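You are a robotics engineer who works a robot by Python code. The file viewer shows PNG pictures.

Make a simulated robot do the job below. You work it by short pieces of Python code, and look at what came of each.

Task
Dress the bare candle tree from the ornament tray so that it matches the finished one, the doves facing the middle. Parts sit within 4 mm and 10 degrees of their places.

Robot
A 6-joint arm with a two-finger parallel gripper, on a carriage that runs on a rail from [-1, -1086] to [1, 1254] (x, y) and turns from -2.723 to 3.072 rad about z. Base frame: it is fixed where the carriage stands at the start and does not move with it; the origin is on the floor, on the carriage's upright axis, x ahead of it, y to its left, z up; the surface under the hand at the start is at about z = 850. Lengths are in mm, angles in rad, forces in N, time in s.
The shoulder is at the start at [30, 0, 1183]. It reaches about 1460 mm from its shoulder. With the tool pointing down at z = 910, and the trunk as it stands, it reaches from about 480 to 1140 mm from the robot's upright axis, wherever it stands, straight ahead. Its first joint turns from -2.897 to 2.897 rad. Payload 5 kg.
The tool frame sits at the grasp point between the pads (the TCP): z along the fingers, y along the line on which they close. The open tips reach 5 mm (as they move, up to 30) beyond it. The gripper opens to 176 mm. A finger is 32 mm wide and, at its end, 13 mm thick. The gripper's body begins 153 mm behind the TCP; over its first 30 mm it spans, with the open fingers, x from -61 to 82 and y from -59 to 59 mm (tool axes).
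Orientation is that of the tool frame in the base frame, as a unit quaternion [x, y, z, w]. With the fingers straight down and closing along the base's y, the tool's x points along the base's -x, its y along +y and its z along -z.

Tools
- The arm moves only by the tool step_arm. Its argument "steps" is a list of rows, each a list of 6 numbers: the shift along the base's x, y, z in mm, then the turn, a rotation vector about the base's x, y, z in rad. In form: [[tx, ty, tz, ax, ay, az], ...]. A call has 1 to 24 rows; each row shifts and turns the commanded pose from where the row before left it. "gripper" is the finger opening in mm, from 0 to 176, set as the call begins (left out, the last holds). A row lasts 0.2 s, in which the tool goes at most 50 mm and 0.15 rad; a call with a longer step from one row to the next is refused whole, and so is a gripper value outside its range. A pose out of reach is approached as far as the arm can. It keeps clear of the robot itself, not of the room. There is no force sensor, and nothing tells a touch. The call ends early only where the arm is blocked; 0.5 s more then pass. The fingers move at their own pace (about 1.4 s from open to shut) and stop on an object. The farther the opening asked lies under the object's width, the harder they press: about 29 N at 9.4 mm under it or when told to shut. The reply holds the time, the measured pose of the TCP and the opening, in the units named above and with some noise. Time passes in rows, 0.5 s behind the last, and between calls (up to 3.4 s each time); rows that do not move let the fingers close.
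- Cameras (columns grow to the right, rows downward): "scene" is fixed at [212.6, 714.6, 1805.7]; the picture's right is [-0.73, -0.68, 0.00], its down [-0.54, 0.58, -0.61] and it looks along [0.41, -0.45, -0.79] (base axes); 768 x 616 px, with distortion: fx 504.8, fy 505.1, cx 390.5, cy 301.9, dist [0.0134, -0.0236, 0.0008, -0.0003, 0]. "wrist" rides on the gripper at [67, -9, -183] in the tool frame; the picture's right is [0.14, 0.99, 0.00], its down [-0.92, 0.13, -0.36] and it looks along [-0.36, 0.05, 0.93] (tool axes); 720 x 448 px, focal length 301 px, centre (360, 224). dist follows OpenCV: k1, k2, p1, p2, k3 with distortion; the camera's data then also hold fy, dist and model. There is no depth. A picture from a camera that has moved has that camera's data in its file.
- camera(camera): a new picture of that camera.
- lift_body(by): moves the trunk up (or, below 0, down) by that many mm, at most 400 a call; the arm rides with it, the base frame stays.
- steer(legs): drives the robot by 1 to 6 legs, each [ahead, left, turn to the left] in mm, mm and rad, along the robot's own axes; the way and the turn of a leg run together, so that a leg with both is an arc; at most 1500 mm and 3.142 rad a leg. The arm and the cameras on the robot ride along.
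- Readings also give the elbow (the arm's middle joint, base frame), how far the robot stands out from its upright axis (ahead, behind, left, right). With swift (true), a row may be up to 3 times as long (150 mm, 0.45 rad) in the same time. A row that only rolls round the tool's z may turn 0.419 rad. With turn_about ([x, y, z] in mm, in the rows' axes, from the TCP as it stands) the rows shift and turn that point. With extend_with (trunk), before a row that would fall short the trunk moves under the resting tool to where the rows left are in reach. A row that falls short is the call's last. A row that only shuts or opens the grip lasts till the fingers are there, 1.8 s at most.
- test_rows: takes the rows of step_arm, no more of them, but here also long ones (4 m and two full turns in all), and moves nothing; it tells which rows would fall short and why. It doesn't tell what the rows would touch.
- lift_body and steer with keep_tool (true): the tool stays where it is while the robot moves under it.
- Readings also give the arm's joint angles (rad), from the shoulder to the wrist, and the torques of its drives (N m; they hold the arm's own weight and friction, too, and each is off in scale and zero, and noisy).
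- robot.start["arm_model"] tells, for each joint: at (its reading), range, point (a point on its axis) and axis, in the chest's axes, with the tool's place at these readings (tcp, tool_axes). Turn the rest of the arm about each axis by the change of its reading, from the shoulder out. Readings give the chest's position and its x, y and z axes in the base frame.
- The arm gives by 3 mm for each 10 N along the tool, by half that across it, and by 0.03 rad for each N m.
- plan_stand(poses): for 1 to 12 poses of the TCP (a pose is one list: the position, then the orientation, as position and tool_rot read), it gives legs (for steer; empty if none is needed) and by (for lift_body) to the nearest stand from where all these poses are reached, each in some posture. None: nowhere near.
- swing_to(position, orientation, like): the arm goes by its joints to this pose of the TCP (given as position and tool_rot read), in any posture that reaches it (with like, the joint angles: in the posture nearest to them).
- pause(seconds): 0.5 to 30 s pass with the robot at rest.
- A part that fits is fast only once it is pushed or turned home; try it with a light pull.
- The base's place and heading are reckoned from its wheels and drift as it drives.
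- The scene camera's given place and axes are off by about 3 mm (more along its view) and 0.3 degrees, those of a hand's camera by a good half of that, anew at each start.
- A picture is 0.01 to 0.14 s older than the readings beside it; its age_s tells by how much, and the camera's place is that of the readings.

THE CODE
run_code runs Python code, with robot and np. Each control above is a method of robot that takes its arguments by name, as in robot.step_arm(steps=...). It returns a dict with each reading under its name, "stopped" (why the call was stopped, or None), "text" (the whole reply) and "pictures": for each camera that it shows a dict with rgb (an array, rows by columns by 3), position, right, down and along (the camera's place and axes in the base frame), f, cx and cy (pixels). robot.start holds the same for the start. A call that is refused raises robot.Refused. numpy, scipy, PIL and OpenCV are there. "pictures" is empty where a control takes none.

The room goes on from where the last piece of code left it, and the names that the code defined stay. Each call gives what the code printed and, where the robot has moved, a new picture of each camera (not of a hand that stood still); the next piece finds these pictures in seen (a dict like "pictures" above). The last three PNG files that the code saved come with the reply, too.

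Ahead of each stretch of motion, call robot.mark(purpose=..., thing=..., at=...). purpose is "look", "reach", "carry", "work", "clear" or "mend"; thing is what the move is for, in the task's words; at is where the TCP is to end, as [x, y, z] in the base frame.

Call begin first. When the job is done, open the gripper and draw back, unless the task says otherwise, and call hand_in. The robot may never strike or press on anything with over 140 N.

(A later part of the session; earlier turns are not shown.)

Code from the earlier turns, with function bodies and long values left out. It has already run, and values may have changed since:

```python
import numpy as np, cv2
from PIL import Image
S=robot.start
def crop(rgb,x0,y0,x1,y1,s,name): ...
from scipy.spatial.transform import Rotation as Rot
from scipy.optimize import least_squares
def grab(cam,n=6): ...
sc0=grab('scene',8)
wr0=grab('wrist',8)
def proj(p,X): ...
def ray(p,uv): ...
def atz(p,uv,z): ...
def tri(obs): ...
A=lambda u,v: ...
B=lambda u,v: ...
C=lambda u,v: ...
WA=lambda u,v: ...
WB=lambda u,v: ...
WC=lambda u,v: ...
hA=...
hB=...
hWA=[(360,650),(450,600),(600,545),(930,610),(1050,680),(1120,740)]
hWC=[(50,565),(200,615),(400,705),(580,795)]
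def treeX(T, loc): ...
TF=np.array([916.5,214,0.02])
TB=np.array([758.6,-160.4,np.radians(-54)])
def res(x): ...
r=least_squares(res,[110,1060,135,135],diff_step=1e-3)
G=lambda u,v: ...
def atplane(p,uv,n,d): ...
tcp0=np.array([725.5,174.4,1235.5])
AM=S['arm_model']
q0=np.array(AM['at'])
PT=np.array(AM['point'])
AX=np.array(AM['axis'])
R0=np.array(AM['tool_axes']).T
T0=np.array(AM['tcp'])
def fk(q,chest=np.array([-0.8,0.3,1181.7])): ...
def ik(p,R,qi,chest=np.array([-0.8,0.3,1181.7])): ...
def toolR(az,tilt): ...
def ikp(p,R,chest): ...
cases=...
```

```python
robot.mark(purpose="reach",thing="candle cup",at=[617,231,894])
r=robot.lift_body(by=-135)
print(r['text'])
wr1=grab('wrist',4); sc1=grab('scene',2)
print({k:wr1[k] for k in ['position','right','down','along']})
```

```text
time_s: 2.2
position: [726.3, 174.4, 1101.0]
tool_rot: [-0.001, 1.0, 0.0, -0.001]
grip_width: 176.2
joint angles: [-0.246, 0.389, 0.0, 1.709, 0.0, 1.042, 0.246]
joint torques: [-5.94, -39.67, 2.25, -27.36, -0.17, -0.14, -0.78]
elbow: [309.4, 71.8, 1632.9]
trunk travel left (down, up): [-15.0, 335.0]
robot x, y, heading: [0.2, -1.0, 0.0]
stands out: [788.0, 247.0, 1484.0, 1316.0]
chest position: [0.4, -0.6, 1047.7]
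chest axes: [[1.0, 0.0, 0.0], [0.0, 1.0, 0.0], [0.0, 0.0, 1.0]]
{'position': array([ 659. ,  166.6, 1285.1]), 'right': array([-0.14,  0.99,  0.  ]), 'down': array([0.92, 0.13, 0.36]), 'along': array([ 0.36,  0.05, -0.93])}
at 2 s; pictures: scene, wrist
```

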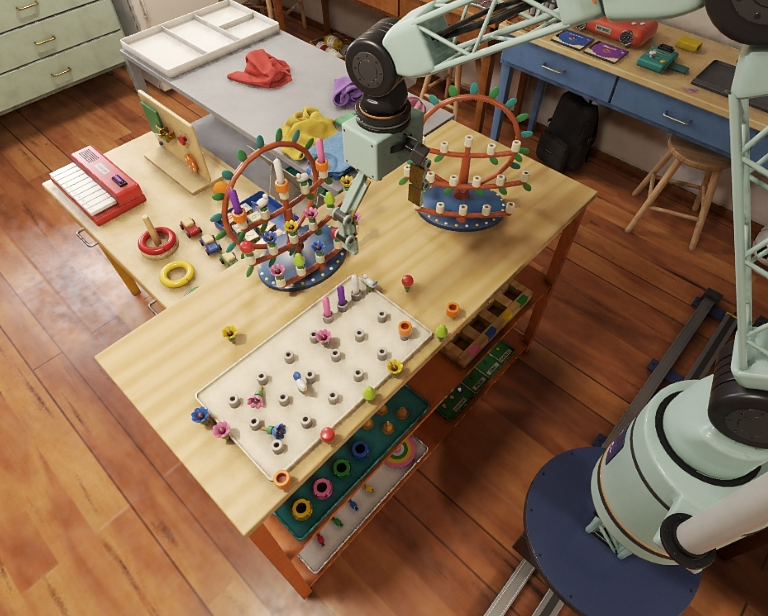

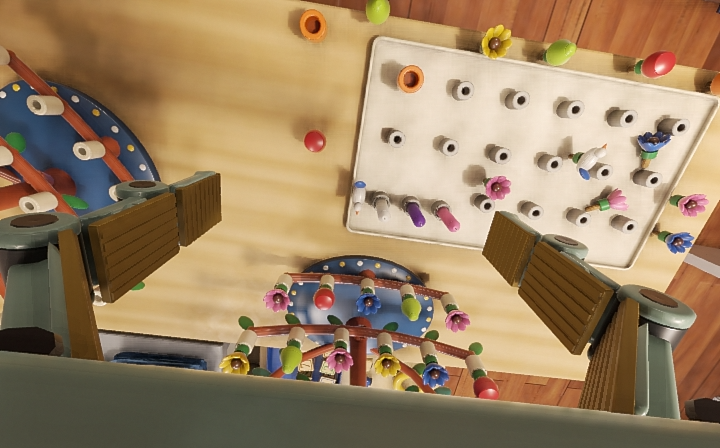

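```python
np.set_printoptions(precision=3,suppress=True,linewidth=160)
print({k:wr1[k] for k in ['position','right','down','along']})
from scipy import ndimage as ndi
def hole(p,uv,rad=6,frac=0.55):
    """centroid of dark blob near uv; returns continuous coords (pixel centre=+0.5)"""
    g=np.asarray(p['rgb'],float).mean(2); u,v=int(uv[0]),int(uv[1]); R=int(rad*2+2)
    if u-R<0 or v-R<0 or u+R>=g.shape[1] or v+R>=g.shape[0]: return None
    s=8; w=cv2.resize(g[v-R:v+R+1,u-R:u+R+1],None,fx=s,fy=s,interpolation=cv2.INTER_CUBIC)
    yy,xx=np.mgrid[:w.shape[0],:w.shape[1]]; X=(xx+.5)/s+u-R; Y=(yy+.5)/s+v-R
    near=np.hypot(X-uv[0],Y-uv[1])<rad
    i=np.argmin(np.where(near,ndi.gaussian_filter(w,s*0.5),1e9)); lo=w.flat[i]
    hi=np.percentile(w[np.hypot(X-X.flat[i],Y-Y.flat[i])<rad*1.2],85)
    lab,_=ndi.label(w<lo+(hi-lo)*frac); m=lab==lab.flat[i]
    return np.array([X[m].mean(),Y[m].mean()]),m.sum()/s/s
tray={}
for i,x in enumerate([623.5,694.5,766.5]):
    for j in range(6):
        if (i==0 and j==0) or (i==2 and j<2): continue
        tray[(i,j)]=np.array([x+j*0.6,223+73.2*j,866.3])
OBS=[] # (picture,key,uv)
for nm,p,rad in [('sc0',sc0,2.5),('wr0',wr0,4),('wr1',wr1,5)]:
    for k,X in tray.items():
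        uv=proj(p,X)[0]; h=hole(p,uv,rad)
        print(nm,k,h[0]-uv,round(h[1],1)); OBS.append((p,('tray',)+k,h[0],h[1]))
crop(wr1['rgb'],290,0,720,270,3.5,'a.png')
crop(wr1['rgb'],0,40,180,230,6,'b.png')
crop(sc1['rgb'],380,70,560,250,6,'c.png')
```

```text
{'position': array([ 659. ,  166.6, 1285.1]), 'right': array([-0.138,  0.991,  0.   ]), 'down': array([0.923, 0.128, 0.362]), 'along': array([ 0.359,  0.05 , -0.932])}
sc0 (0, 1) [-1.255  0.556] 12.4
sc0 (0, 2) [-1.257  0.407] 14.9
sc0 (0, 3) [-1.204  0.144] 15.8
sc0 (0, 4) [-1.114 -0.043] 17.7
sc0 (0, 5) [-1.087 -0.152] 20.7
sc0 (1, 0) [-1.123  0.533] 10.3
sc0 (1, 1) [-0.998  0.39 ] 10.5
sc0 (1, 2) [-1.045  0.319] 13.5
sc0 (1, 3) [-0.894  0.022] 14.6
sc0 (1, 4) [-0.787 -0.121] 16.3
sc0 (1, 5) [-0.807 -0.231] 17.0
sc0 (2, 2) [-0.441  0.382] 12.2
sc0 (2, 3) [-0.274  0.261] 12.9
sc0 (2, 4) [-0.248  0.035] 14.2
sc0 (2, 5) [-0.251 -0.234] 16.8
wr0 (0, 1) [ 0.167 -1.472] 26.6
wr0 (0, 2) [ 0.294 -1.225] 28.7
wr0 (0, 3) [ 0.224 -0.849] 26.2
wr0 (0, 4) [ 0.281 -0.549] 26.5
wr0 (0, 5) [ 0.292 -0.274] 23.5
wr0 (1, 0) [-0.621 -1.512] 24.6
wr0 (1, 1) [-0.441 -1.175] 25.0
wr0 (1, 2) [-0.425 -0.834] 25.1
wr0 (1, 3) [-0.178 -0.663] 24.0
wr0 (1, 4) [-0.334 -0.309] 22.1
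wr0 (1, 5) [-0.325 -0.167] 19.9
wr0 (2, 2) [-0.638 -1.222] 22.5
wr0 (2, 3) [-0.721 -0.927] 21.0
wr0 (2, 4) [-0.628 -0.618] 18.6
wr0 (2, 5) [-0.57  -0.502] 18.7
wr1 (0, 1) [ 1.397 -1.73 ] 51.7
wr1 (0, 2) [ 1.789 -1.355] 53.2
wr1 (0, 3) [ 2.17  -0.799] 48.5
wr1 (0, 4) [ 2.528 -0.412] 46.4
wr1 (0, 5) [2.588 0.026] 43.7
wr1 (1, 0) [-0.208 -1.369] 45.7
wr1 (1, 1) [ 0.382 -1.046] 42.9
wr1 (1, 2) [ 0.967 -0.561] 43.1
wr1 (1, 3) [ 1.113 -0.26 ] 40.6
wr1 (1, 4) [1.616 0.153] 38.7
wr1 (1, 5) [1.654 0.515] 36.3
wr1 (2, 2) [ 0.186 -0.441] 38.9
wr1 (2, 3) [ 0.591 -0.27 ] 34.1
wr1 (2, 4) [0.816 0.065] 31.6
wr1 (2, 5) [1.098 0.274] 28.2
at 2 s; pictures: a.png, b.png, c.png
```

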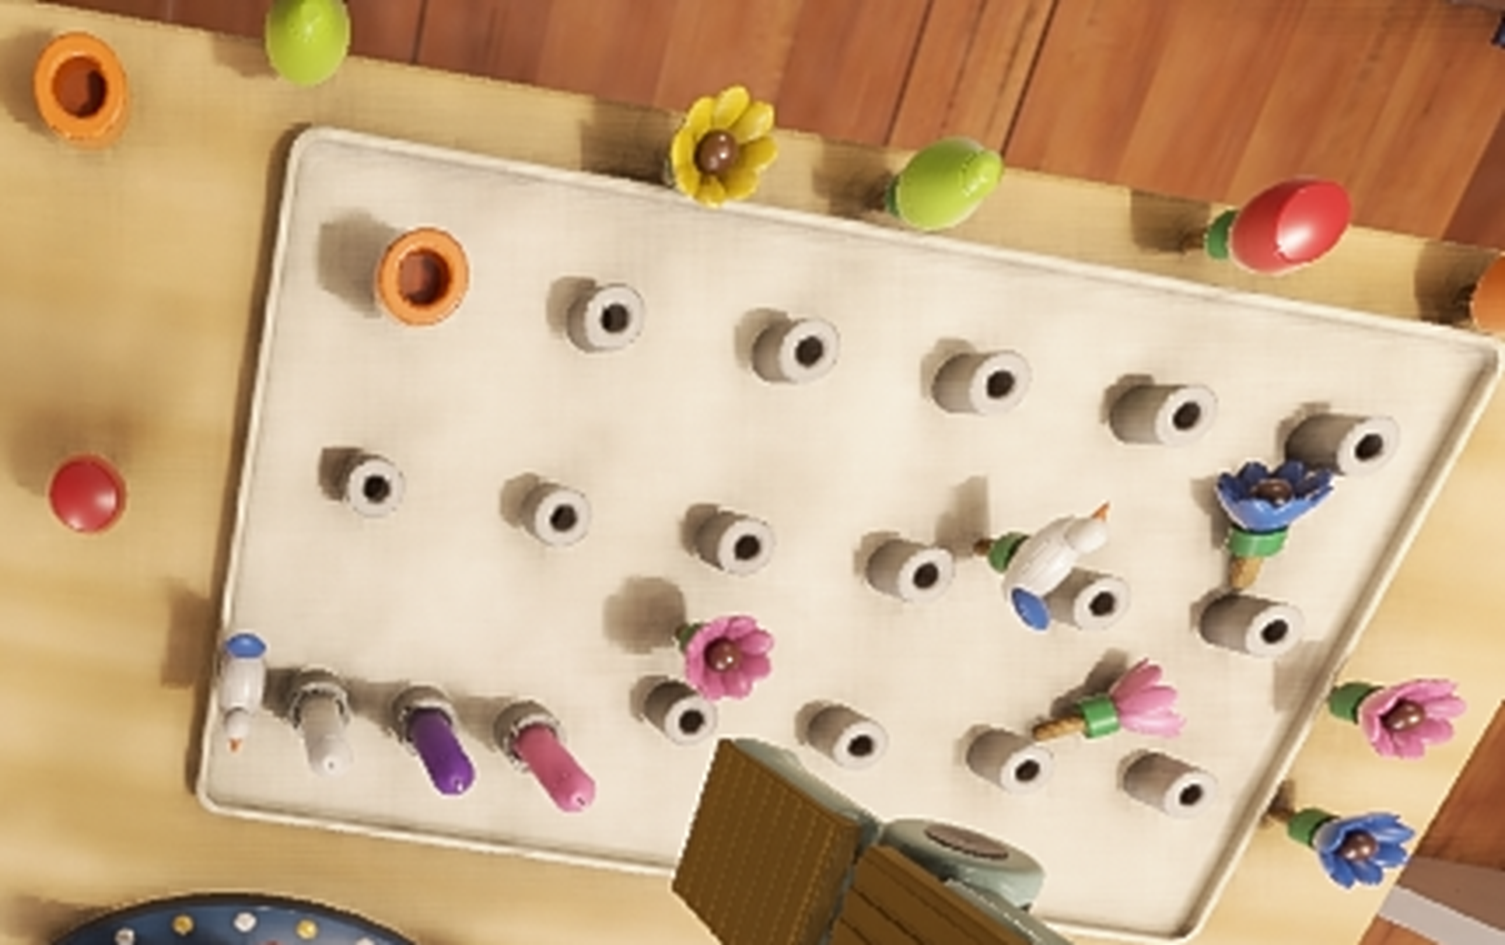

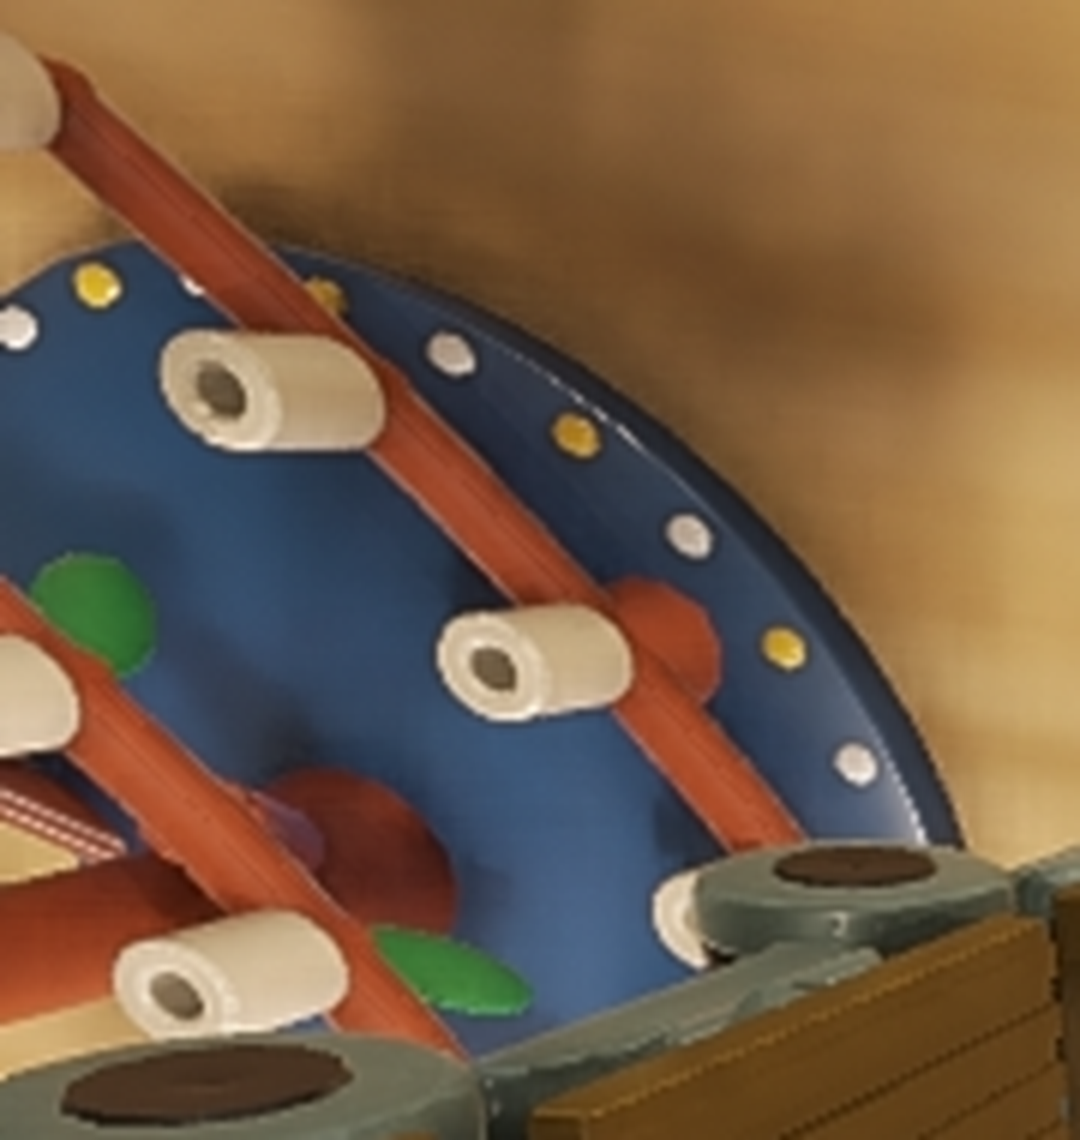

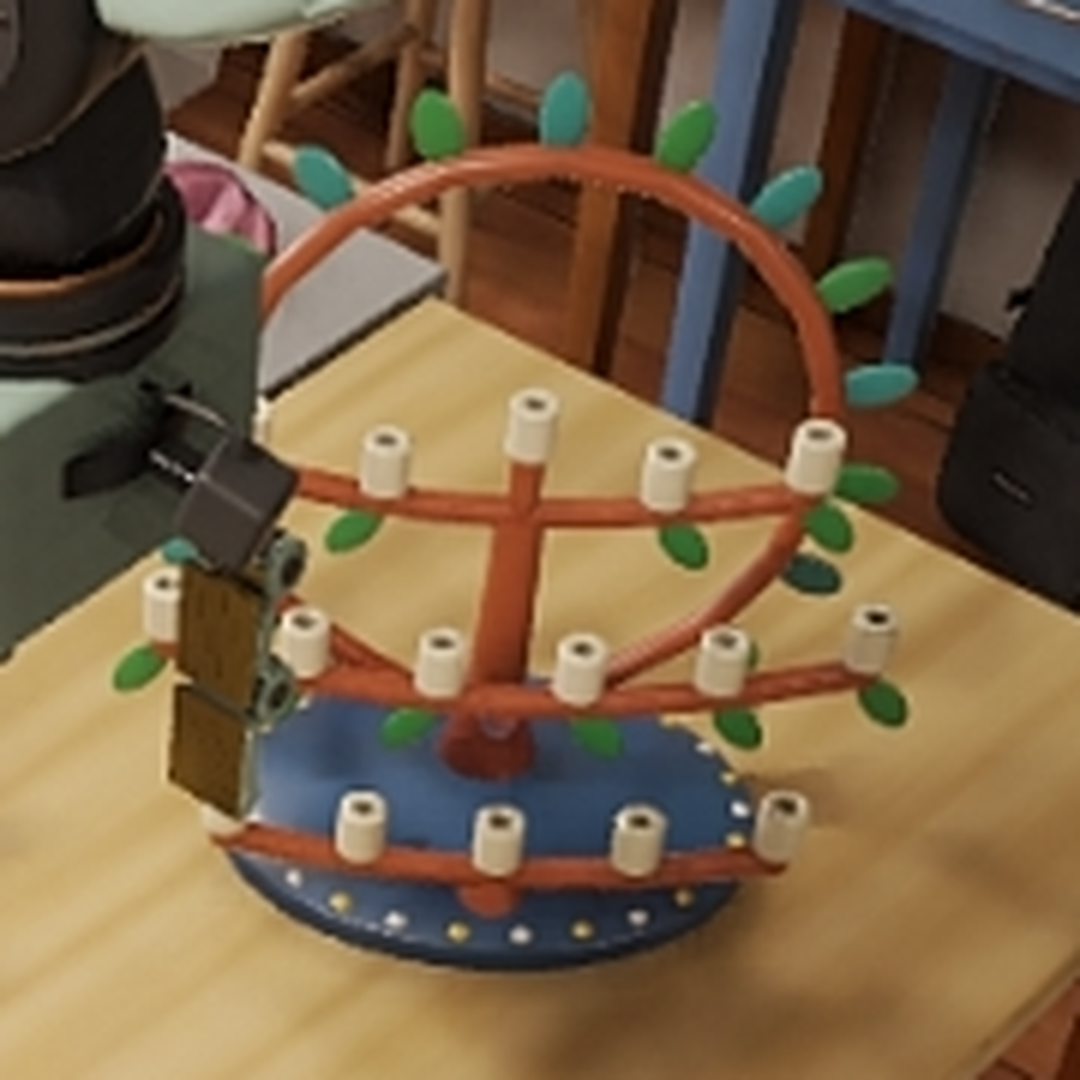

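```python
from scipy.spatial.transform import Slerp
CMD={'p':np.array([725.7,174.4,1100.7]),'R':toolR(0,0)}
LOG=[]
def rows_from(poses):
    p,R=CMD['p'].copy(),CMD['R'].copy();rows=[]
    for pp,RR in poses:
        rows.append([float(x) for x in np.r_[pp-p,Rot.from_matrix(RR@R.T).as_rotvec()]]);p,R=pp,RR
    return rows
def send(poses,grip=None,quiet=False):
    for i in range(0,len(poses),24):
        ch=poses[i:i+24]; kw={} if (grip is None or i>0) else {'gripper':float(grip)}
        r=robot.step_arm(steps=rows_from(ch),**kw)
        CMD['p'],CMD['R']=ch[-1][0].copy(),ch[-1][1].copy()
        e=np.array(r['position'])-CMD['p']; er=Rot.from_matrix(Rot.from_quat(r['tool_rot']).as_matrix()@CMD['R'].T).as_rotvec()
        LOG.append((r,CMD['p'].copy(),CMD['R'].copy()))
        if not quiet: print('t',r['time_s'],'cmd',CMD['p'].round(1),'err',e.round(1),'rot',er.round(3),'grip',r['grip_width'],'stop',r['stopped'],'q',r['joint angles'],'chest',r['chest position'][2])
        if r['stopped']: print(r['text']); raise RuntimeError('stopped')
    return r
def plan(wps,R1=None,vmax=45,wmax=0.13,blend=35,rot_span=(0,1),acc=18):
    """smooth path from the commanded pose through wps (corners rounded); rotation spread over rot_span of the way"""
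    pts=[CMD['p']]+[np.array(w,float) for w in wps]; R0_=CMD['R']; R1=R0_ if R1 is None else R1
    dense=[pts[0]]
    for i in range(1,len(pts)-1):
        a,b,c=pts[i-1],pts[i],pts[i+1];la,lc=np.linalg.norm(a-b),np.linalg.norm(c-b)
        ra=min(blend,la*(0.5 if i>1 else 0.7));rc=min(blend,lc*(0.5 if i<len(pts)-2 else 0.7))
        s,e=b+(a-b)/la*ra,b+(c-b)/lc*rc
        dense+=[(1-t)**2*s+2*t*(1-t)*b+t*t*e for t in np.linspace(0,1,15)]
    dense.append(pts[-1]);dense=np.array(dense)
    L=np.r_[0,np.cumsum(np.linalg.norm(np.diff(dense,axis=0),axis=1)+1e-9)]
    u=np.linspace(0,1,600);P=np.stack([np.interp(u*L[-1],L,dense[:,k]) for k in range(3)],1)
    rv=Rot.from_matrix(R1@R0_.T).as_rotvec();ang=np.linalg.norm(rv)
    w=np.clip((u-rot_span[0])/(rot_span[1]-rot_span[0]),0,1);w=0.5*w+0.5*(w*w*(3-2*w))
    cost=np.r_[0,np.cumsum(np.maximum(np.diff(u)*L[-1],np.diff(w)*ang*vmax/wmax)+1e-9)];D=cost[-1]
    n=1
    while True:
        v=np.minimum(vmax,np.minimum(acc*(np.arange(n)+0.6),acc*(n-np.arange(n)-0.5)))
        if v.sum()>=D: break
        n+=1
    s=np.cumsum(v)/v.sum()*D;uu=np.interp(s,cost,u)
    out=[(np.array([np.interp(x,u,P[:,k]) for k in range(3)]),Rot.from_rotvec(rv*np.interp(x,u,w)).as_matrix()@R0_) for x in uu]
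    out[-1]=(pts[-1].copy(),R1.copy());return out
def check(poses):
    q=np.array(LOG[-1][0]['joint angles'] if LOG else q0);ch=np.array(LOG[-1][0]['chest position'] if LOG else [0,0,1047.]);Q=[q]
    for p,R in poses:
        q,e=ik(p,R,q,ch);Q.append(q)
    Q=np.array(Q);print('rows',len(poses),'max dq',np.abs(np.diff(Q,axis=0)).max(0).round(2),'min q5',Q[:,5].min().round(2),'q6',Q[:,6].min().round(2),Q[:,6].max().round(2),'end',Q[-1].round(2))
EXT=20.
RT=toolR(-54,30)
g=np.array([622,224,880.]);pre=g-EXT*RT[:,2]+[0,0,55]
ps=plan([pre],RT);check(ps)
print(robot.test_rows(steps=rows_from(ps))['text'])
r=send(ps,grip=50)
wr2=grab('wrist',4); sc2=grab('scene',3)
def show(p,x0,y0,x1,y1,s,name): crop(p['rgb'],x0,y0,x1,y1,s,name)
show(wr2,220,60,500,340,4,'a.png')
```

```text
rows 11 max dq [0.05 0.03 0.   0.07 0.12 0.09 0.26] min q5 0.7 q6 0.25 2.25 end [-0.64  0.45  0.    2.13 -0.82  0.76  2.25]
every row is in reach
t 4.9 cmd [616.1 232.1 952.3] err [-0.3  0.3  0.4] rot [-0.004 -0.001 -0.002] grip 49.6 stop None q [-0.648, 0.45, 0.0, 2.128, -0.819, 0.763, 2.255] chest 1047.6
at 5 s; pictures: scene, wrist, a.png
```

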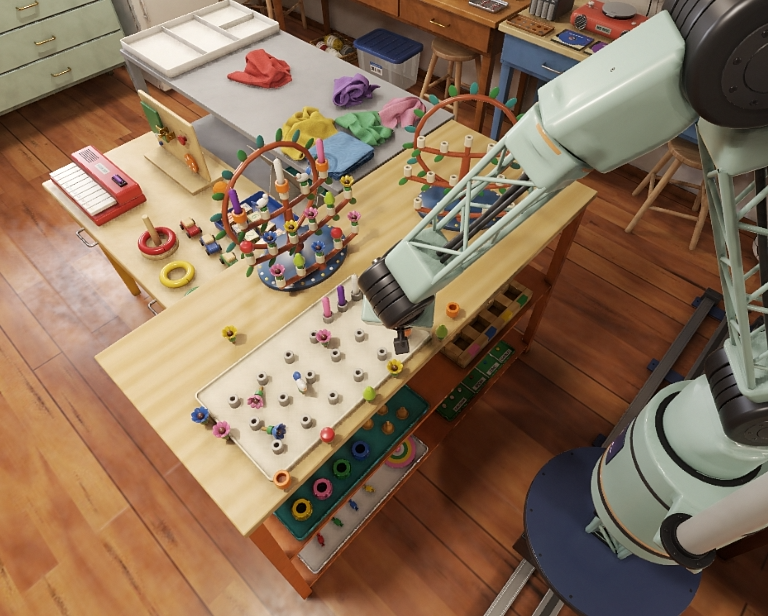

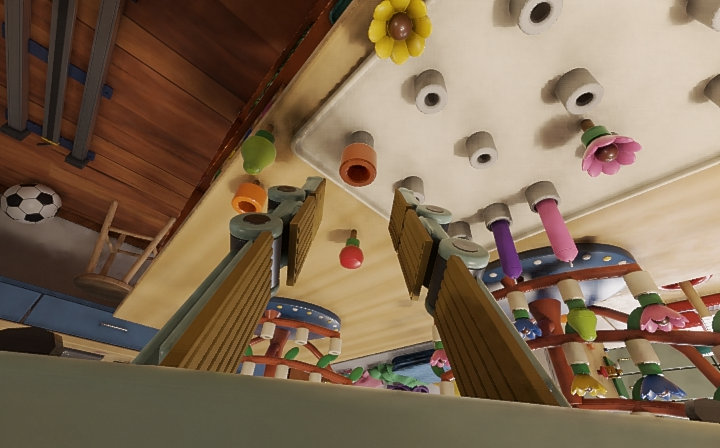

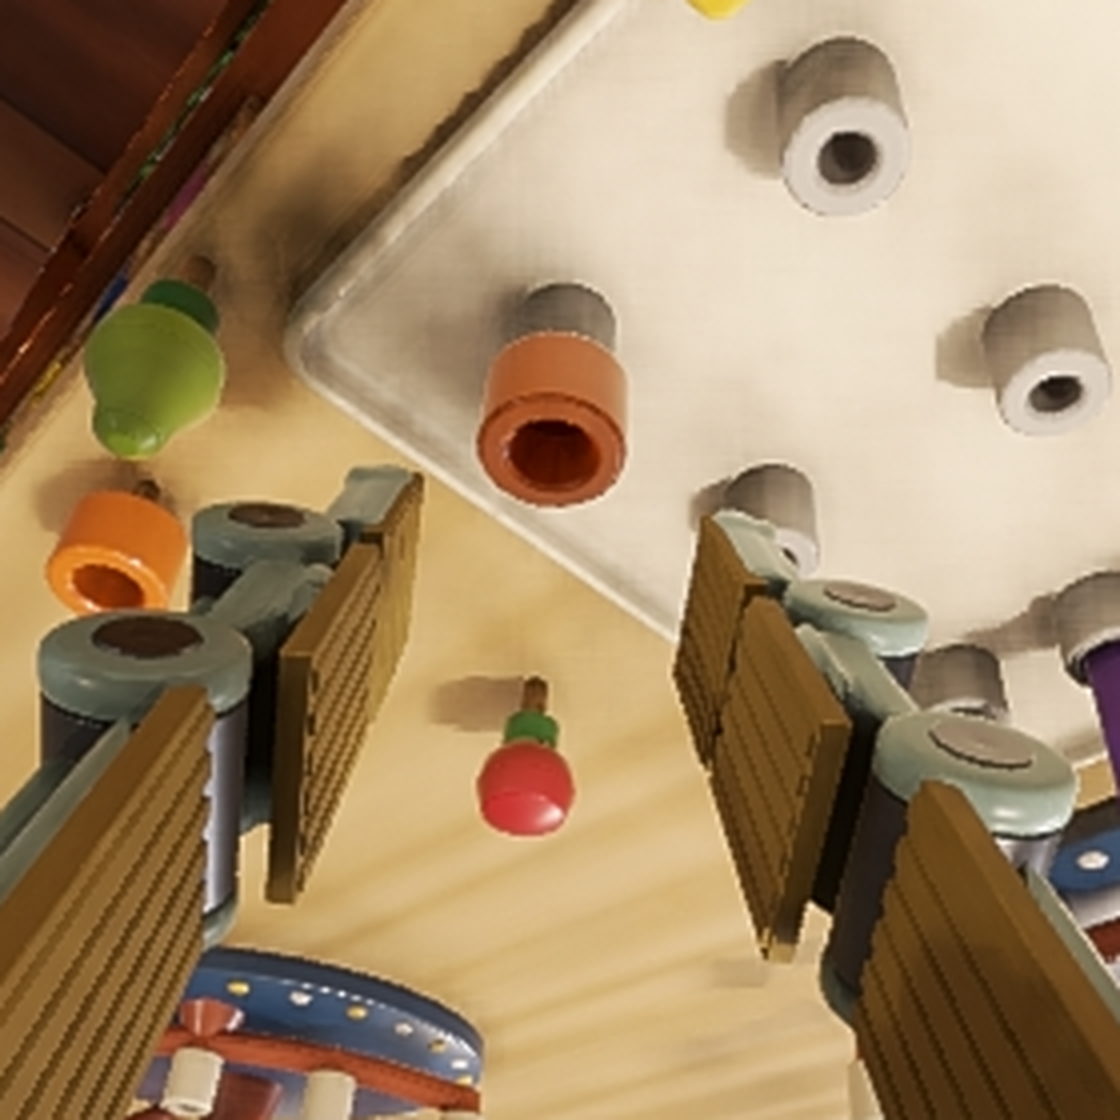

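```python
NAMES=['L1','L2','L3','L4','L5','M1','M2','M3','M4','M5','M6','T1','T2','T3','T4','T5']
def tree_loc(m):
    sL,sM,sT,b1,b2,l0,l1,l2,m0,m1,m2,t0,t1,t2=m;d={}
    for i in range(5): d['L%d'%(i+1)]=[0,(2-i)*sL,[l0,l1,l2][abs(i-2)]]; d['T%d'%(i+1)]=[b2,(2-i)*sT,[t0,t1,t2][abs(i-2)]]
    for i in range(6): d['M%d'%(i+1)]=[b1,(2.5-i)*sM,[m0,m1,m2][int(abs(i-2.5))]]
    return d
PICS={'sc0':sc0,'sc1':sc1,'wr0':wr0,'wr1':wr1,'wr2':wr2}
OB=[] # (picname,key,uv,sigma)
for p,k,uv,a in OBS:
    OB.append(([n for n in PICS if PICS[n] is p][0],k,uv,0.15 if p is sc0 else 0.25))
def addhole(nm,key,uv,rad,sig):
    h=hole(PICS[nm],uv,rad)
    if h is None: print('edge',key); return
    print(nm,key,(h[0]-uv).round(1),round(h[1],1)); OB.append((nm,key,h[0],sig))
for k,uv in {'L1':(225,780),'L2':(363,805),'L3':(500,818),'L4':(640,819),'L5':(786,806),'M1':(164,583),'M2':(303,621),'M3':(442,641),'M4':(582,647),'M5':(726,639),'M6':(877,617),'T2':(386,439),'T3':(535,403),'T4':(670,453),'T5':(820,434)}.items(): addhole('sc0',k,B(*uv),1.6,0.2)
for k,uv in {'L5':(515,226),'L4':(742,457),'L3':(920,660),'L2':(1068,855),'M5':(293,454),'M4':(533,681),'M3':(718,893),'T3':(132,982)}.items(): addhole('wr0',k,WC(*uv),4,0.3)
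for k,uv in {'L4':(220,390),'L3':(493,667),'M3':(175,993)}.items(): addhole('wr1',k,np.array([uv[0]/6,40+uv[1]/6]),5,0.3)
for k in [(0,1),(1,1),(1,2),(0,2)]: addhole('wr2',('tray',)+k,proj(wr2,tray[k])[0],8,0.4)
def adj(p,d):
    q={k:v for k,v in p.items() if k!='all'};M=np.stack([p['right'],p['down'],p['along']],1)
    q['position']=p['position']+M@d[:3];M=M@Rot.from_rotvec(d[3:6]).as_matrix();q['right'],q['down'],q['along']=M.T;return q
m0=np.array([62,62,62,51,102,897,902,912,952,960,975,1030,1015,1022.])
BA={'sc':np.zeros(6),'wr':np.zeros(6),'tray':np.array([623.5,223,0,73,73,866.]),'T':TB.copy(),'m':m0.copy(),'pp':{},'free':{}}
def point(BA,k):
    if isinstance(k,tuple):
        x,y,a,sx,sy,z=BA['tray'];u,v=k[1]*sx,k[2]*sy;return np.array([x+u*np.cos(a)-v*np.sin(a),y+u*np.sin(a)+v*np.cos(a),z])
    if k in NAMES: return treeX(BA['T'],tree_loc(BA['m'])[k])[0]
    return BA['free'][k]
def cam(nm,BA_=None):
    b=BA_ or BA
    if nm.startswith('sc'): return adj(PICS[nm],b['sc'])
    return adj(adj(PICS[nm],b['wr']),b['pp'].get(nm,np.zeros(6)))
def solve(verbose=True):
    global BA
    wn=sorted({o[0] for o in OB if o[0].startswith('wr')});fn=list(BA['free'])
    x0=np.concatenate([BA['sc'],BA['wr'],BA['tray'],BA['T'],BA['m']]+[BA['pp'].get(n,np.zeros(6)) for n in wn]+[BA['free'][k] for k in fn])
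    def un(x):
        b={'sc':x[:6],'wr':x[6:12],'tray':x[12:18],'T':x[18:21],'m':x[21:35]};o=35
        b['pp']={n:x[o+6*i:o+6*i+6] for i,n in enumerate(wn)};o+=6*len(wn);b['free']={k:x[o+3*i:o+3*i+3] for i,k in enumerate(fn)};return b
    grp={}
    for o in OB: grp.setdefault(o[0],[]).append(o)
    def f(x,raw=False):
        b=un(x);pts={k:point(b,k) for k in {o[1] for o in OB}};out=[];rr={}
        for n,os_ in grp.items():
            e=proj(cam(n,b),np.array([pts[o[1]] for o in os_]))-np.array([o[2] for o in os_]);rr[n]=e
            out.append((e/np.array([o[3] for o in os_])[:,None]).ravel())
        if raw: return rr
        out+=[b['sc']/[3,3,5,.005,.005,.005],b['wr']/[1.7,1.7,2.5,.003,.003,.003],(b['m']-m0)/20,[(b['m'][4]-2*b['m'][3])/2]]+[b['pp'][n]/[.35,.35,.35,.0008,.0008,.0008] for n in wn]
        return np.concatenate(out)
    r=least_squares(f,x0,x_scale='jac',loss='soft_l1',f_scale=2.);BA=un(r.x)
    sd=np.sqrt(np.diag(np.linalg.pinv(r.jac.T@r.jac)));S_=un(sd)
    if verbose:
        for k in ['sc','wr','tray','T','m']: print(k,BA[k].round(4),'+-',S_[k].round(4))
        for n,e in f(r.x,True).items(): print(n,len(e),'rms',np.sqrt((e**2).mean()).round(2),'max',np.abs(e).max().round(2),BA['pp'].get(n,np.zeros(0)).round(4))
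    return r
np.set_printoptions(precision=4,suppress=True,linewidth=200)
solve();
```

```text
sc0 L1 [-0.1  0. ] 4.5
sc0 L2 [0.1 0.5] 4.3
sc0 L3 [-0.1  0.6] 4.6
sc0 L4 [0.1 0.5] 4.8
sc0 L5 [ 0.1 -0. ] 5.6
sc0 M1 [-0.   0.2] 3.2
sc0 M2 [0.  0.1] 5.0
sc0 M3 [0.  0.4] 4.8
sc0 M4 [0.1 0.4] 4.3
sc0 M5 [0.  0.3] 5.3
sc0 M6 [0.  0.1] 4.6
sc0 T2 [0.1 0.3] 4.1
sc0 T3 [0.  0.3] 4.2
sc0 T4 [-0.   0.2] 4.2
sc0 T5 [-0.2  0.2] 4.8
wr0 L5 [-0.2  0.1] 46.3
wr0 L4 [0.2 0.1] 26.8
wr0 L3 [0.2 0.4] 24.9
wr0 L2 [0.  0.2] 22.6
wr0 M5 [0.6 0.2] 36.1
wr0 M4 [0.2 0.5] 31.5
wr0 M3 [0.8 0.4] 25.7
wr0 T3 [0.3 0.7] 36.6
wr1 L4 [0.1 0.2] 59.8
wr1 L3 [0.3 0.5] 43.5
wr1 M3 [0.5 0.8] 46.0
wr2 ('tray', 0, 1) [-4.6  5.9] 154.7
wr2 ('tray', 1, 1) [-4.5  6.9] 91.8
wr2 ('tray', 1, 2) [-4.1  7.9] 167.4
edge ('tray', 0, 2)
sc [0.1761 0.5457 0.4768 0.0046 0.0058 0.0015] +- [2.1206 2.0312 2.8385 0.0018 0.0019 0.0022]
wr [-0.2066 -0.7617  0.4589  0.0026  0.0032 -0.0004] +- [1.0978 1.2552 1.4588 0.0015 0.0013 0.0023]
tray [619.4506 222.5301  -0.0126  70.2707  72.2726 875.1722] +- [0.8371 1.1136 0.0025 0.1963 0.193  1.7734]
T [ 753.8561 -158.8789   -0.8937] +- [1.3899 1.83   0.0035]
m [  60.6036   60.5993   60.2503   50.4877  100.7481  910.4015  914.36    927.0011  965.5943  973.3082  989.5107 1051.9908 1030.8092 1042.9622] +- [0.2134 0.1993 0.2814 0.7248 1.4624 2.0769 2.0398 2.0309 2.0715 2.0384 2.072  2.1921 2.2555 2.2471]
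sc0 30 rms 0.07 max 0.29 []
wr0 23 rms 0.08 max 0.24 [ 0.0066  0.1781 -0.2222 -0.0002 -0.0002  0.    ]
wr1 18 rms 0.07 max 0.16 [-0.1431 -0.3639  0.4827  0.0005  0.0001 -0.0001]
wr2 3 rms 0.17 max 0.34 [ 0.1269  0.1205 -0.1825 -0.0001  0.0003  0.0001]
at 5 s; pictures: none, as the robot has not moved
```

```python
from scipy.spatial import ConvexHull
from PIL import ImageDraw
_th=np.linspace(0,2*np.pi,48,endpoint=False)
def revolve(base,prof,axis=(0,0,1)):
    a=np.array(axis,float);a/=np.linalg.norm(a);e1=np.cross(a,[0.3,0.95,0.01]);e1/=np.linalg.norm(e1);e2=np.cross(a,e1)
    ring=np.cos(_th)[:,None]*e1+np.sin(_th)[:,None]*e2
    return np.concatenate([np.array(base)+a*h+r*ring for h,r in prof])
def sph(h,r,n=25): return [(h+r*np.sin(t),r*np.cos(t)) for t in np.linspace(-np.pi/2,np.pi/2,n)]
def hullpts(uv,step=1.5):
    H=uv[ConvexHull(uv).vertices];H=np.vstack([H,H[:1]]);L=np.r_[0,np.cumsum(np.linalg.norm(np.diff(H,axis=0),axis=1))]
    s=np.linspace(0,L[-1],max(16,int(L[-1]/step)),endpoint=False);i=np.searchsorted(L,s,side='right')-1
    P=np.stack([np.interp(s,L,H[:,0]),np.interp(s,L,H[:,1])],1);d=H[i+1]-H[i];d/=np.linalg.norm(d,axis=1)[:,None]
    return P,np.stack([d[:,1],-d[:,0]],1)
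def feat(p):
    if '_f' not in p:
        a=np.asarray(p['rgb'],float);l=np.log(a+12);m=l.mean(2,keepdims=True);p['_f']=np.concatenate([(l-m)*1.0,m*0.45],2)
    return p['_f']
def edges(p,P,N,R):
    F=feat(p);t=np.arange(-R-0.5,R+0.51,0.125);Q=P[:,None]+t[None,:,None]*N[:,None]
    V=np.stack([ndi.map_coordinates(F[...,c],[Q[...,1]-.5,Q[...,0]-.5],order=1,mode='nearest') for c in range(4)],-1)
    g=np.linalg.norm(ndi.gaussian_filter1d(V,4,axis=1,order=1),axis=2)
    gi=g*np.exp(-0.5*(t/R)**2);i=gi.argmax(1)
    # refine on the unweighted gradient
    off=[];
    for k,ii in enumerate(i):
        a,b=max(0,ii-4),min(len(t),ii+5);off.append(t[a+g[k,a:b].argmax()])
    return np.array(off),g[np.arange(len(P)),i]*8
def fit(model,x0,views,prior=None,R=(4,2.5,1.5,1.2),keep=None,quiet=False):
    """model(x)->list of convex point sets; views: cameras"""
    x=np.array(x0,float);x00=x.copy()
    for Rr in R:
        D=[]
        for vi,p in enumerate(views):
            sets=[proj(p,X) for X in model(x)]
            for si,uv in enumerate(sets):
                P,N=hullpts(uv);ok=(P[:,0]>2)&(P[:,1]>2)&(P[:,0]<p['rgb'].shape[1]-2)&(P[:,1]<p['rgb'].shape[0]-2)
                for sj in range(si):
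                    eq=ConvexHull(sets[sj]).equations;ok&=(P@eq[:,:2].T+eq[:,2]).max(1)>1.0
                if keep is not None: ok&=keep(vi,si,P,N)
                if ok.sum()<2: continue
                P,N=P[ok],N[ok];off,g=edges(p,P,N,Rr if 'dist' not in p else min(Rr,2));D.append((vi,si,N,(N*P).sum(1)+off,np.minimum(g/0.12,1),P+off[:,None]*N))
        def f(x):
            M=model(x);o=[((proj(views[vi],M[si])@N.T).max(0)-s)*w for vi,si,N,s,w,_ in D]
            if prior is not None: o.append((x-x00)/np.array(prior)*0.7)
            return np.concatenate(o)
        r=least_squares(f,x,loss='cauchy',f_scale=0.5,diff_step=None,x_scale=1.0);x=r.x
    if not quiet: print('fit',x.round(2),'median res',np.median(np.abs(r.fun)).round(2),'n',len(r.fun))
    return x
def overlay(items,name,size=420,half=None,cols=3,flip=False):
    """items: (camera,[point sets])"""
    tiles=[]
    for p,sets in items:
        uv=np.concatenate([proj(p,X) for X in sets]);c=(uv.min(0)+uv.max(0))/2;h=half or max(12,(uv.max(0)-uv.min(0)).max()*0.7)
        x0,y0=int(c[0]-h),int(c[1]-h);n=int(2*h);s=size/n
        im=Image.fromarray(np.asarray(np.clip(p['rgb'],0,255),np.uint8)).crop((x0,y0,x0+n,y0+n)).resize((size,size),Image.BICUBIC);d=ImageDraw.Draw(im)
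        for X in sets:
            u=proj(p,X)
            if len(u)<4:
                for a in (u-[x0,y0])*s: d.line([a[0]-5,a[1],a[0]+5,a[1]],fill=(0,255,255));d.line([a[0],a[1]-5,a[0],a[1]+5],fill=(0,255,255))
            else:
                H=(u[ConvexHull(u).vertices]-[x0,y0])*s;d.line([tuple(a) for a in np.vstack([H,H[:1]])],fill=(0,255,255),width=1)
        tiles.append(im.rotate(180) if flip else im)
    cols=min(cols,len(tiles));rows=(len(tiles)+cols-1)//cols;out=Image.new('RGB',(cols*size,rows*size))
    for i,t in enumerate(tiles): out.paste(t,((i%cols)*size,(i//cols)*size))
    out.save(name)
c0,c1,c2,cs=cam('wr0'),cam('wr1'),cam('wr2'),cam('sc0')
cupm=lambda x:[revolve([x[0],x[1],0],[(x[2],x[4]),(x[3]-1,x[4]),(x[3],x[4]-1)])]
xc=fit(cupm,[619.5,222.5,875,895,14],[c2,c1,c0,cs])
X,rr=tri([(c2,np.array([220+526/4,60+788/4])),(c1,np.array([290+87/3.5,493/3.5])),(c0,WB(103,491)),(cs,C(950,82))]);print(X,rr)
apm=lambda x:[revolve([x[0],x[1],0],sph(x[2],x[3]))]
xa=fit(apm,[*X,12],[c2,c1,c0,cs])
print('peg tip',tri([(c2,np.array([220+535/4,60+683/4])),(cs,C(951,124))]))
overlay([(c,cupm(xc)) for c in (c2,c1,cs)]+[(c,apm(xa)+[revolve([xa[0],xa[1],0],[(xa[2]-11,7),(xa[2]-18,7)]),revolve([xa[0],xa[1],0],[(xa[2]-18,3.5),(xa[2]-30,3.5)])]) for c in (c2,c1,cs)],'a.png')
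# fingers in the tool frame
def toolcam(nm):
    p=PICS[nm];return p
Rm=Rot.from_quat(r['tool_rot']).as_matrix() if isinstance(r,dict) else None
print(Rm.T@(wr2['position']-CMD['p']),Rm.T@np.stack([wr2['right'],wr2['down'],wr2['along']],1))
print(toolR(0,0).T@np.stack([wr0['right'],wr0['down'],wr0['along']],1))
```

```text
fit [618.77 222.88 877.38 897.24  14.21] median res 0.2 n 213
[705.2591 115.8365 887.4317] [array([-0.5,  0.4]), array([-0.1,  0.3]), array([0.1, 0.2]), array([0. , 0.4])]
fit [705.55 116.3  887.44  13.49] median res 0.22 n 150
peg tip (array([706.3252, 113.107 , 845.9907]), [array([-0.7, -0.1]), array([-0.3,  0. ])])
[  68.4849   -8.5598 -183.2536] [[ 0.1359 -0.9226 -0.3609]
 [ 0.9907  0.1268  0.0488]
 [ 0.0006 -0.3642  0.9313]]
[[ 0.1377 -0.9237 -0.3577]
 [ 0.9905  0.128   0.0508]
 [-0.0012 -0.3612  0.9325]]
at 5 s; pictures: a.png
```

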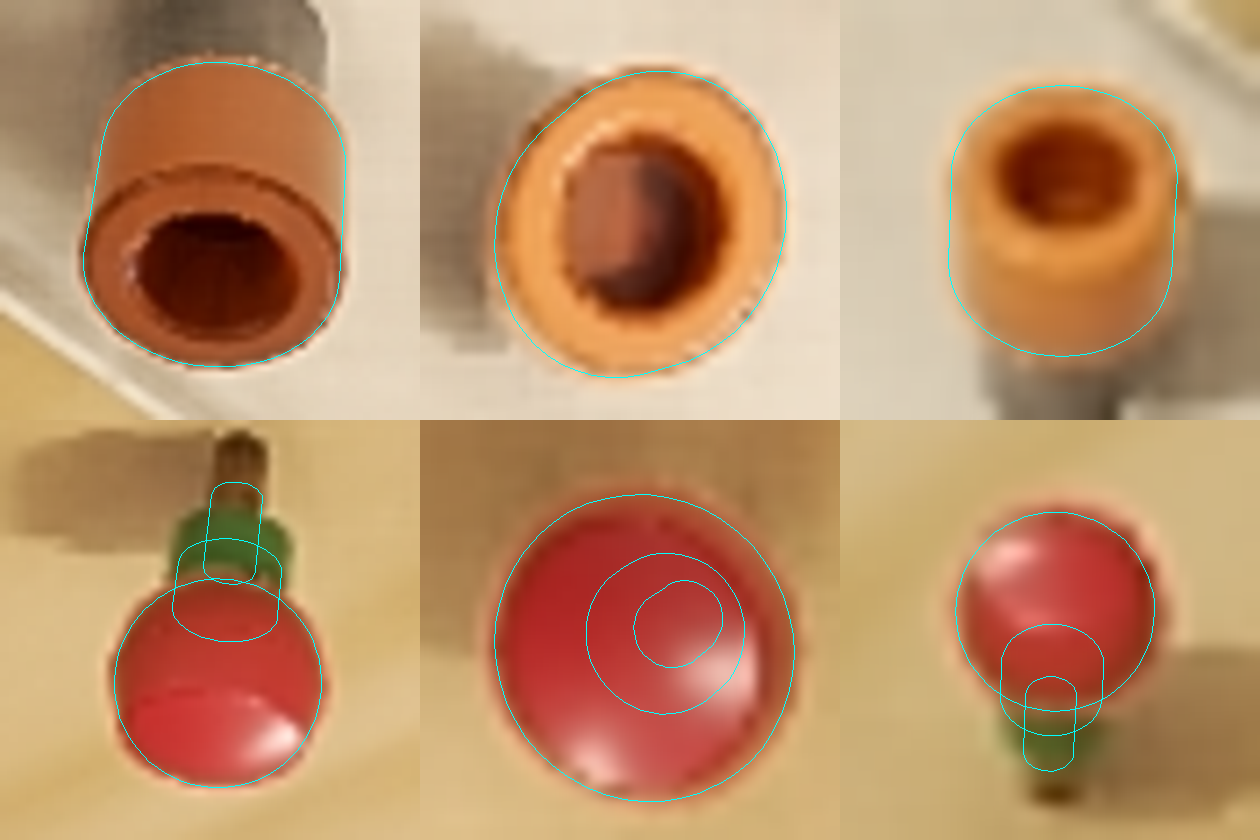

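```python
MT=[]
def addmount(r,p):
    R=Rot.from_quat(r['tool_rot']).as_matrix();MT.append((R.T@(p['position']-np.array(r['position'])),R.T@np.stack([p['right'],p['down'],p['along']],1)))
addmount(S,wr0);addmount(LOG[-1][0],wr2);addmount({'tool_rot':[-0.001,1,0,-0.001],'position':[726.3,174.4,1101.0]},wr1)
def mount():
    return np.mean([m[0] for m in MT],0),Rot.from_matrix([m[1] for m in MT]).mean().as_matrix()
print([m[0] for m in MT])
def toolcam():
    t,M=mount();p={'position':t,'right':M[:,0],'down':M[:,1],'along':M[:,2],'f':wr0['f'],'cx':360.,'cy':224.};return adj(p,BA['wr'])
def toolpose(p):
    t,M=mount();R=np.stack([p['right'],p['down'],p['along']],1)@M.T;u,_,v=np.linalg.svd(R);R=u@v;return p['position']-R@t,R
tc=toolcam()
show(wr2,295,165,425,245,10,'a.png')
for k,uv,x in [('Lnear',(325.4,178.2),16),('Rnear',(395.7,189.2),16),('Rfar',(388.6,227.5),-16),('Lfar',(321.8,219),-16)]:
    print(k,atplane(tc,uv,[1,0,0],x))
print(toolpose(wr2)[0]-CMD['p'],Rot.from_matrix(toolpose(wr2)[1]@CMD['R'].T).as_rotvec())
```

```text
[array([  66.5835,   -7.9672, -183.6672]), array([  68.2959,   -8.4801, -182.7043]), array([  67.6835,   -7.665 , -183.965 ])]
Lnear [ 16.     -26.3378  37.8382]
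Rnear [16.     26.0609 33.1614]
Rfar [-16.      26.6467  36.6991]
Lfar [-16.     -25.9176  36.5685]
[-0.909   0.1658 -0.5743] [-0.0046 -0.0013 -0.002 ]
at 5 s; pictures: a.png
```

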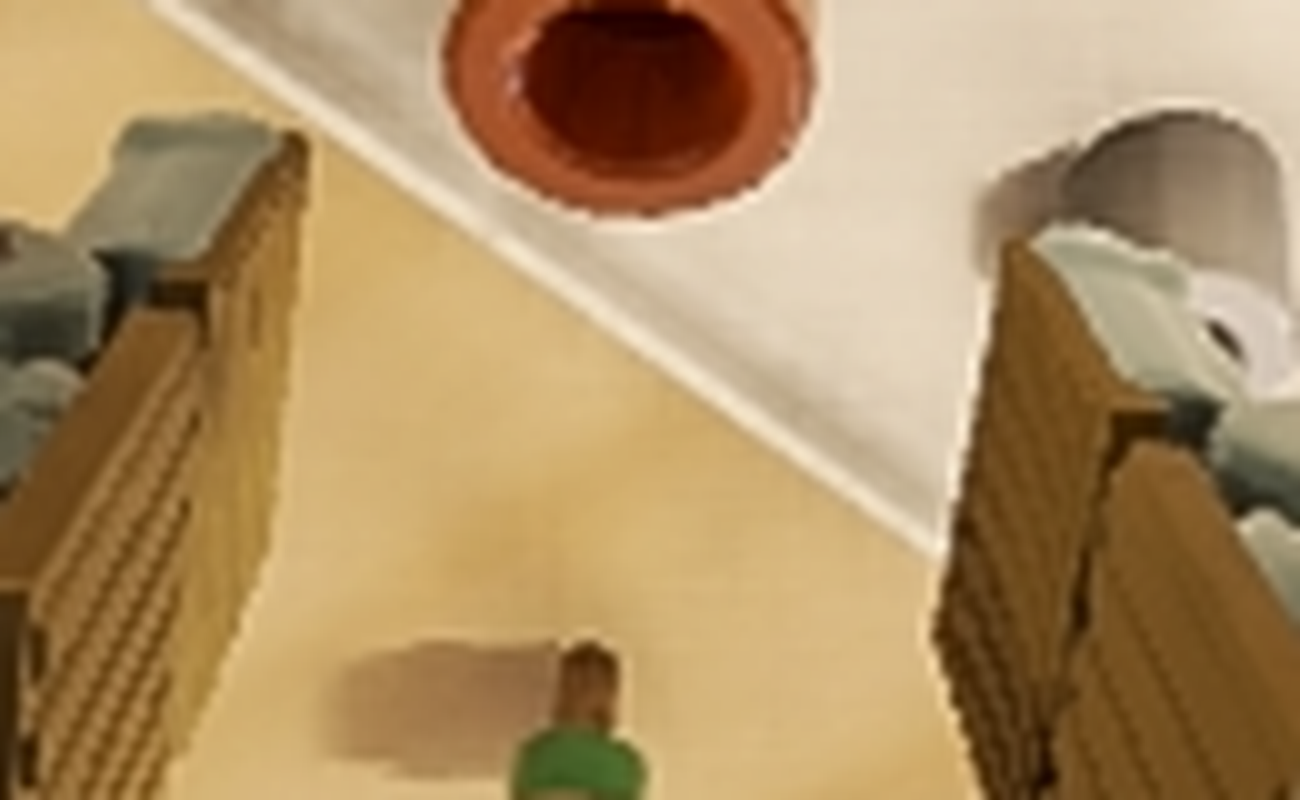

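```python
NP=[3]
def snap(n=3,scene=False):
    p=grab('wrist',n);nm='wr%d'%NP[0];NP[0]+=1;PICS[nm]=p;p['name']=nm
    if LOG: addmount(LOG[-1][0],p)
    tp,tR=toolpose(p);p['cmd']=(CMD['p'].copy(),CMD['R'].copy())
    print(nm,'actual-cmd',(tp-CMD['p']).round(2),Rot.from_matrix(tR@CMD['R'].T).as_rotvec().round(4))
    return nm
def in_tool(nm,X):
    tp,tR=toolpose(adj(PICS[nm],BA['pp'].get(nm,np.zeros(6))));return (np.atleast_2d(X)-tp)@tR
g=np.array([618.8,222.9,887.])
d=in_tool('wr2',g)[0]-[0,0,EXT];dw=toolpose(wr2)[1]@d;print(dw)
r=send(plan([CMD['p']+dw],vmax=25,acc=12))
n3=snap();print(in_tool(n3,g))
c3=cam(n3);x=fit(lambda x:cupm([x[0],x[1],*xc[2:]]),xc[:2],[c3]);print(in_tool(n3,[x[0],x[1],887]))
overlay([(c3,cupm(xc))],'a.png',size=700,half=70)
```

```text
[ -2.4244  -1.367  -47.6735]
t 6.2 cmd [613.7 230.7 904.6] err [0.5 1.6 0.3] rot [-0.002  0.002 -0.004] grip 49.6 stop None q [-0.648, 0.511, 0.0, 2.162, -0.897, 0.698, 2.361] chest 1047.6
wr3 actual-cmd [-0.86 -0.13  0.6 ] [-0.0019  0.0018 -0.0021]
[[ 0.7136  0.3672 20.6613]]
fit [619.15 222.12] median res 0.29 n 96
[[-0.0096  0.1978 21.0799]]
at 6 s; pictures: scene, wrist, a.png
```

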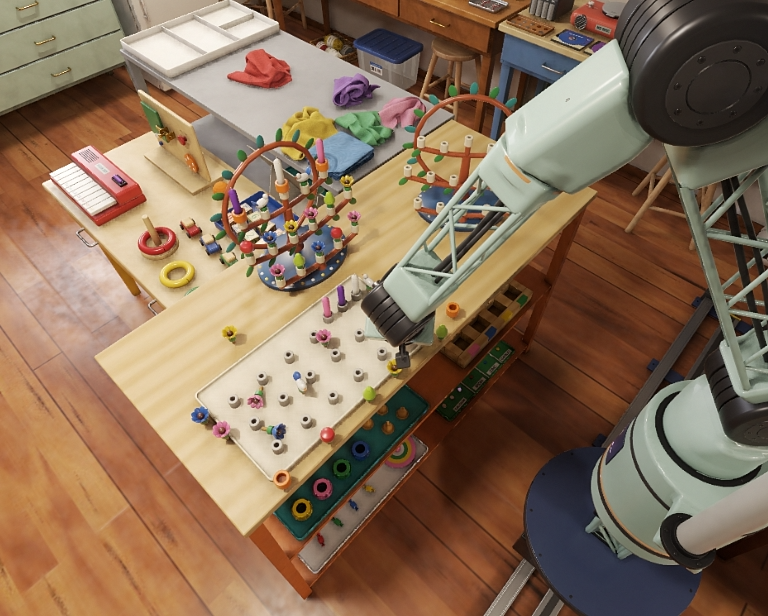

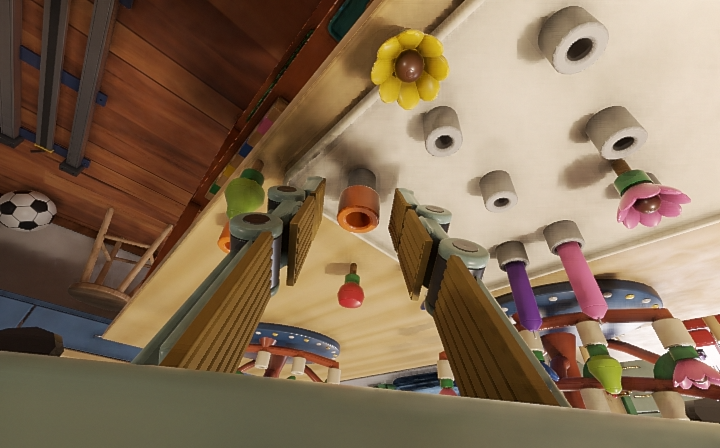

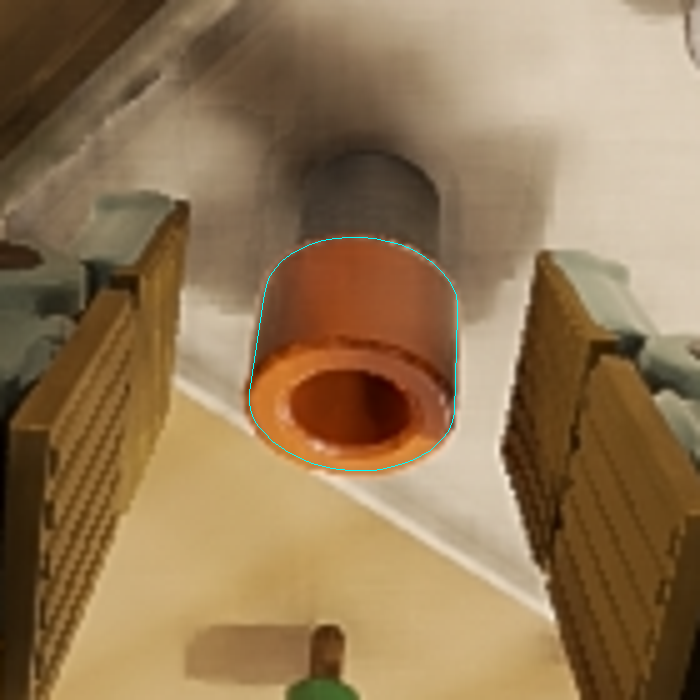

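```python
def grip(w):
    r=robot.step_arm(steps=[[0,0,0,0,0,0]],gripper=float(w));LOG.append((r,CMD['p'].copy(),CMD['R'].copy()));print('grip',r['grip_width'],'t',r['time_s'],r['stopped']);return r
grip(14)
n4=snap()
robot.mark(purpose="carry",thing="candle cup",at=[811,-229,1081])
r=send(plan([CMD['p']+[0,0,38]],vmax=20,acc=10))
n5=snap()
overlay([(cam(n4),cupm(xc)),(cam(n5),cupm(xc+[0,0,38,38,0]))],'a.png',size=600,half=55)
```

```text
grip 30.0 t 6.9 None
wr4 actual-cmd [-0.55  0.4   0.46] [-0.0014  0.0018 -0.0023]
t 8.1 cmd [613.7 230.7 942.6] err [ 0.7  1.1 -0.5] rot [ 0.     0.001 -0.003] grip 30.0 stop None q [-0.646, 0.457, 0.0, 2.142, -0.833, 0.744, 2.274] chest 1047.6
wr5 actual-cmd [0.24 0.24 0.28] [ 0.      0.0003 -0.0025]
at 8 s; pictures: scene, wrist, a.png
```

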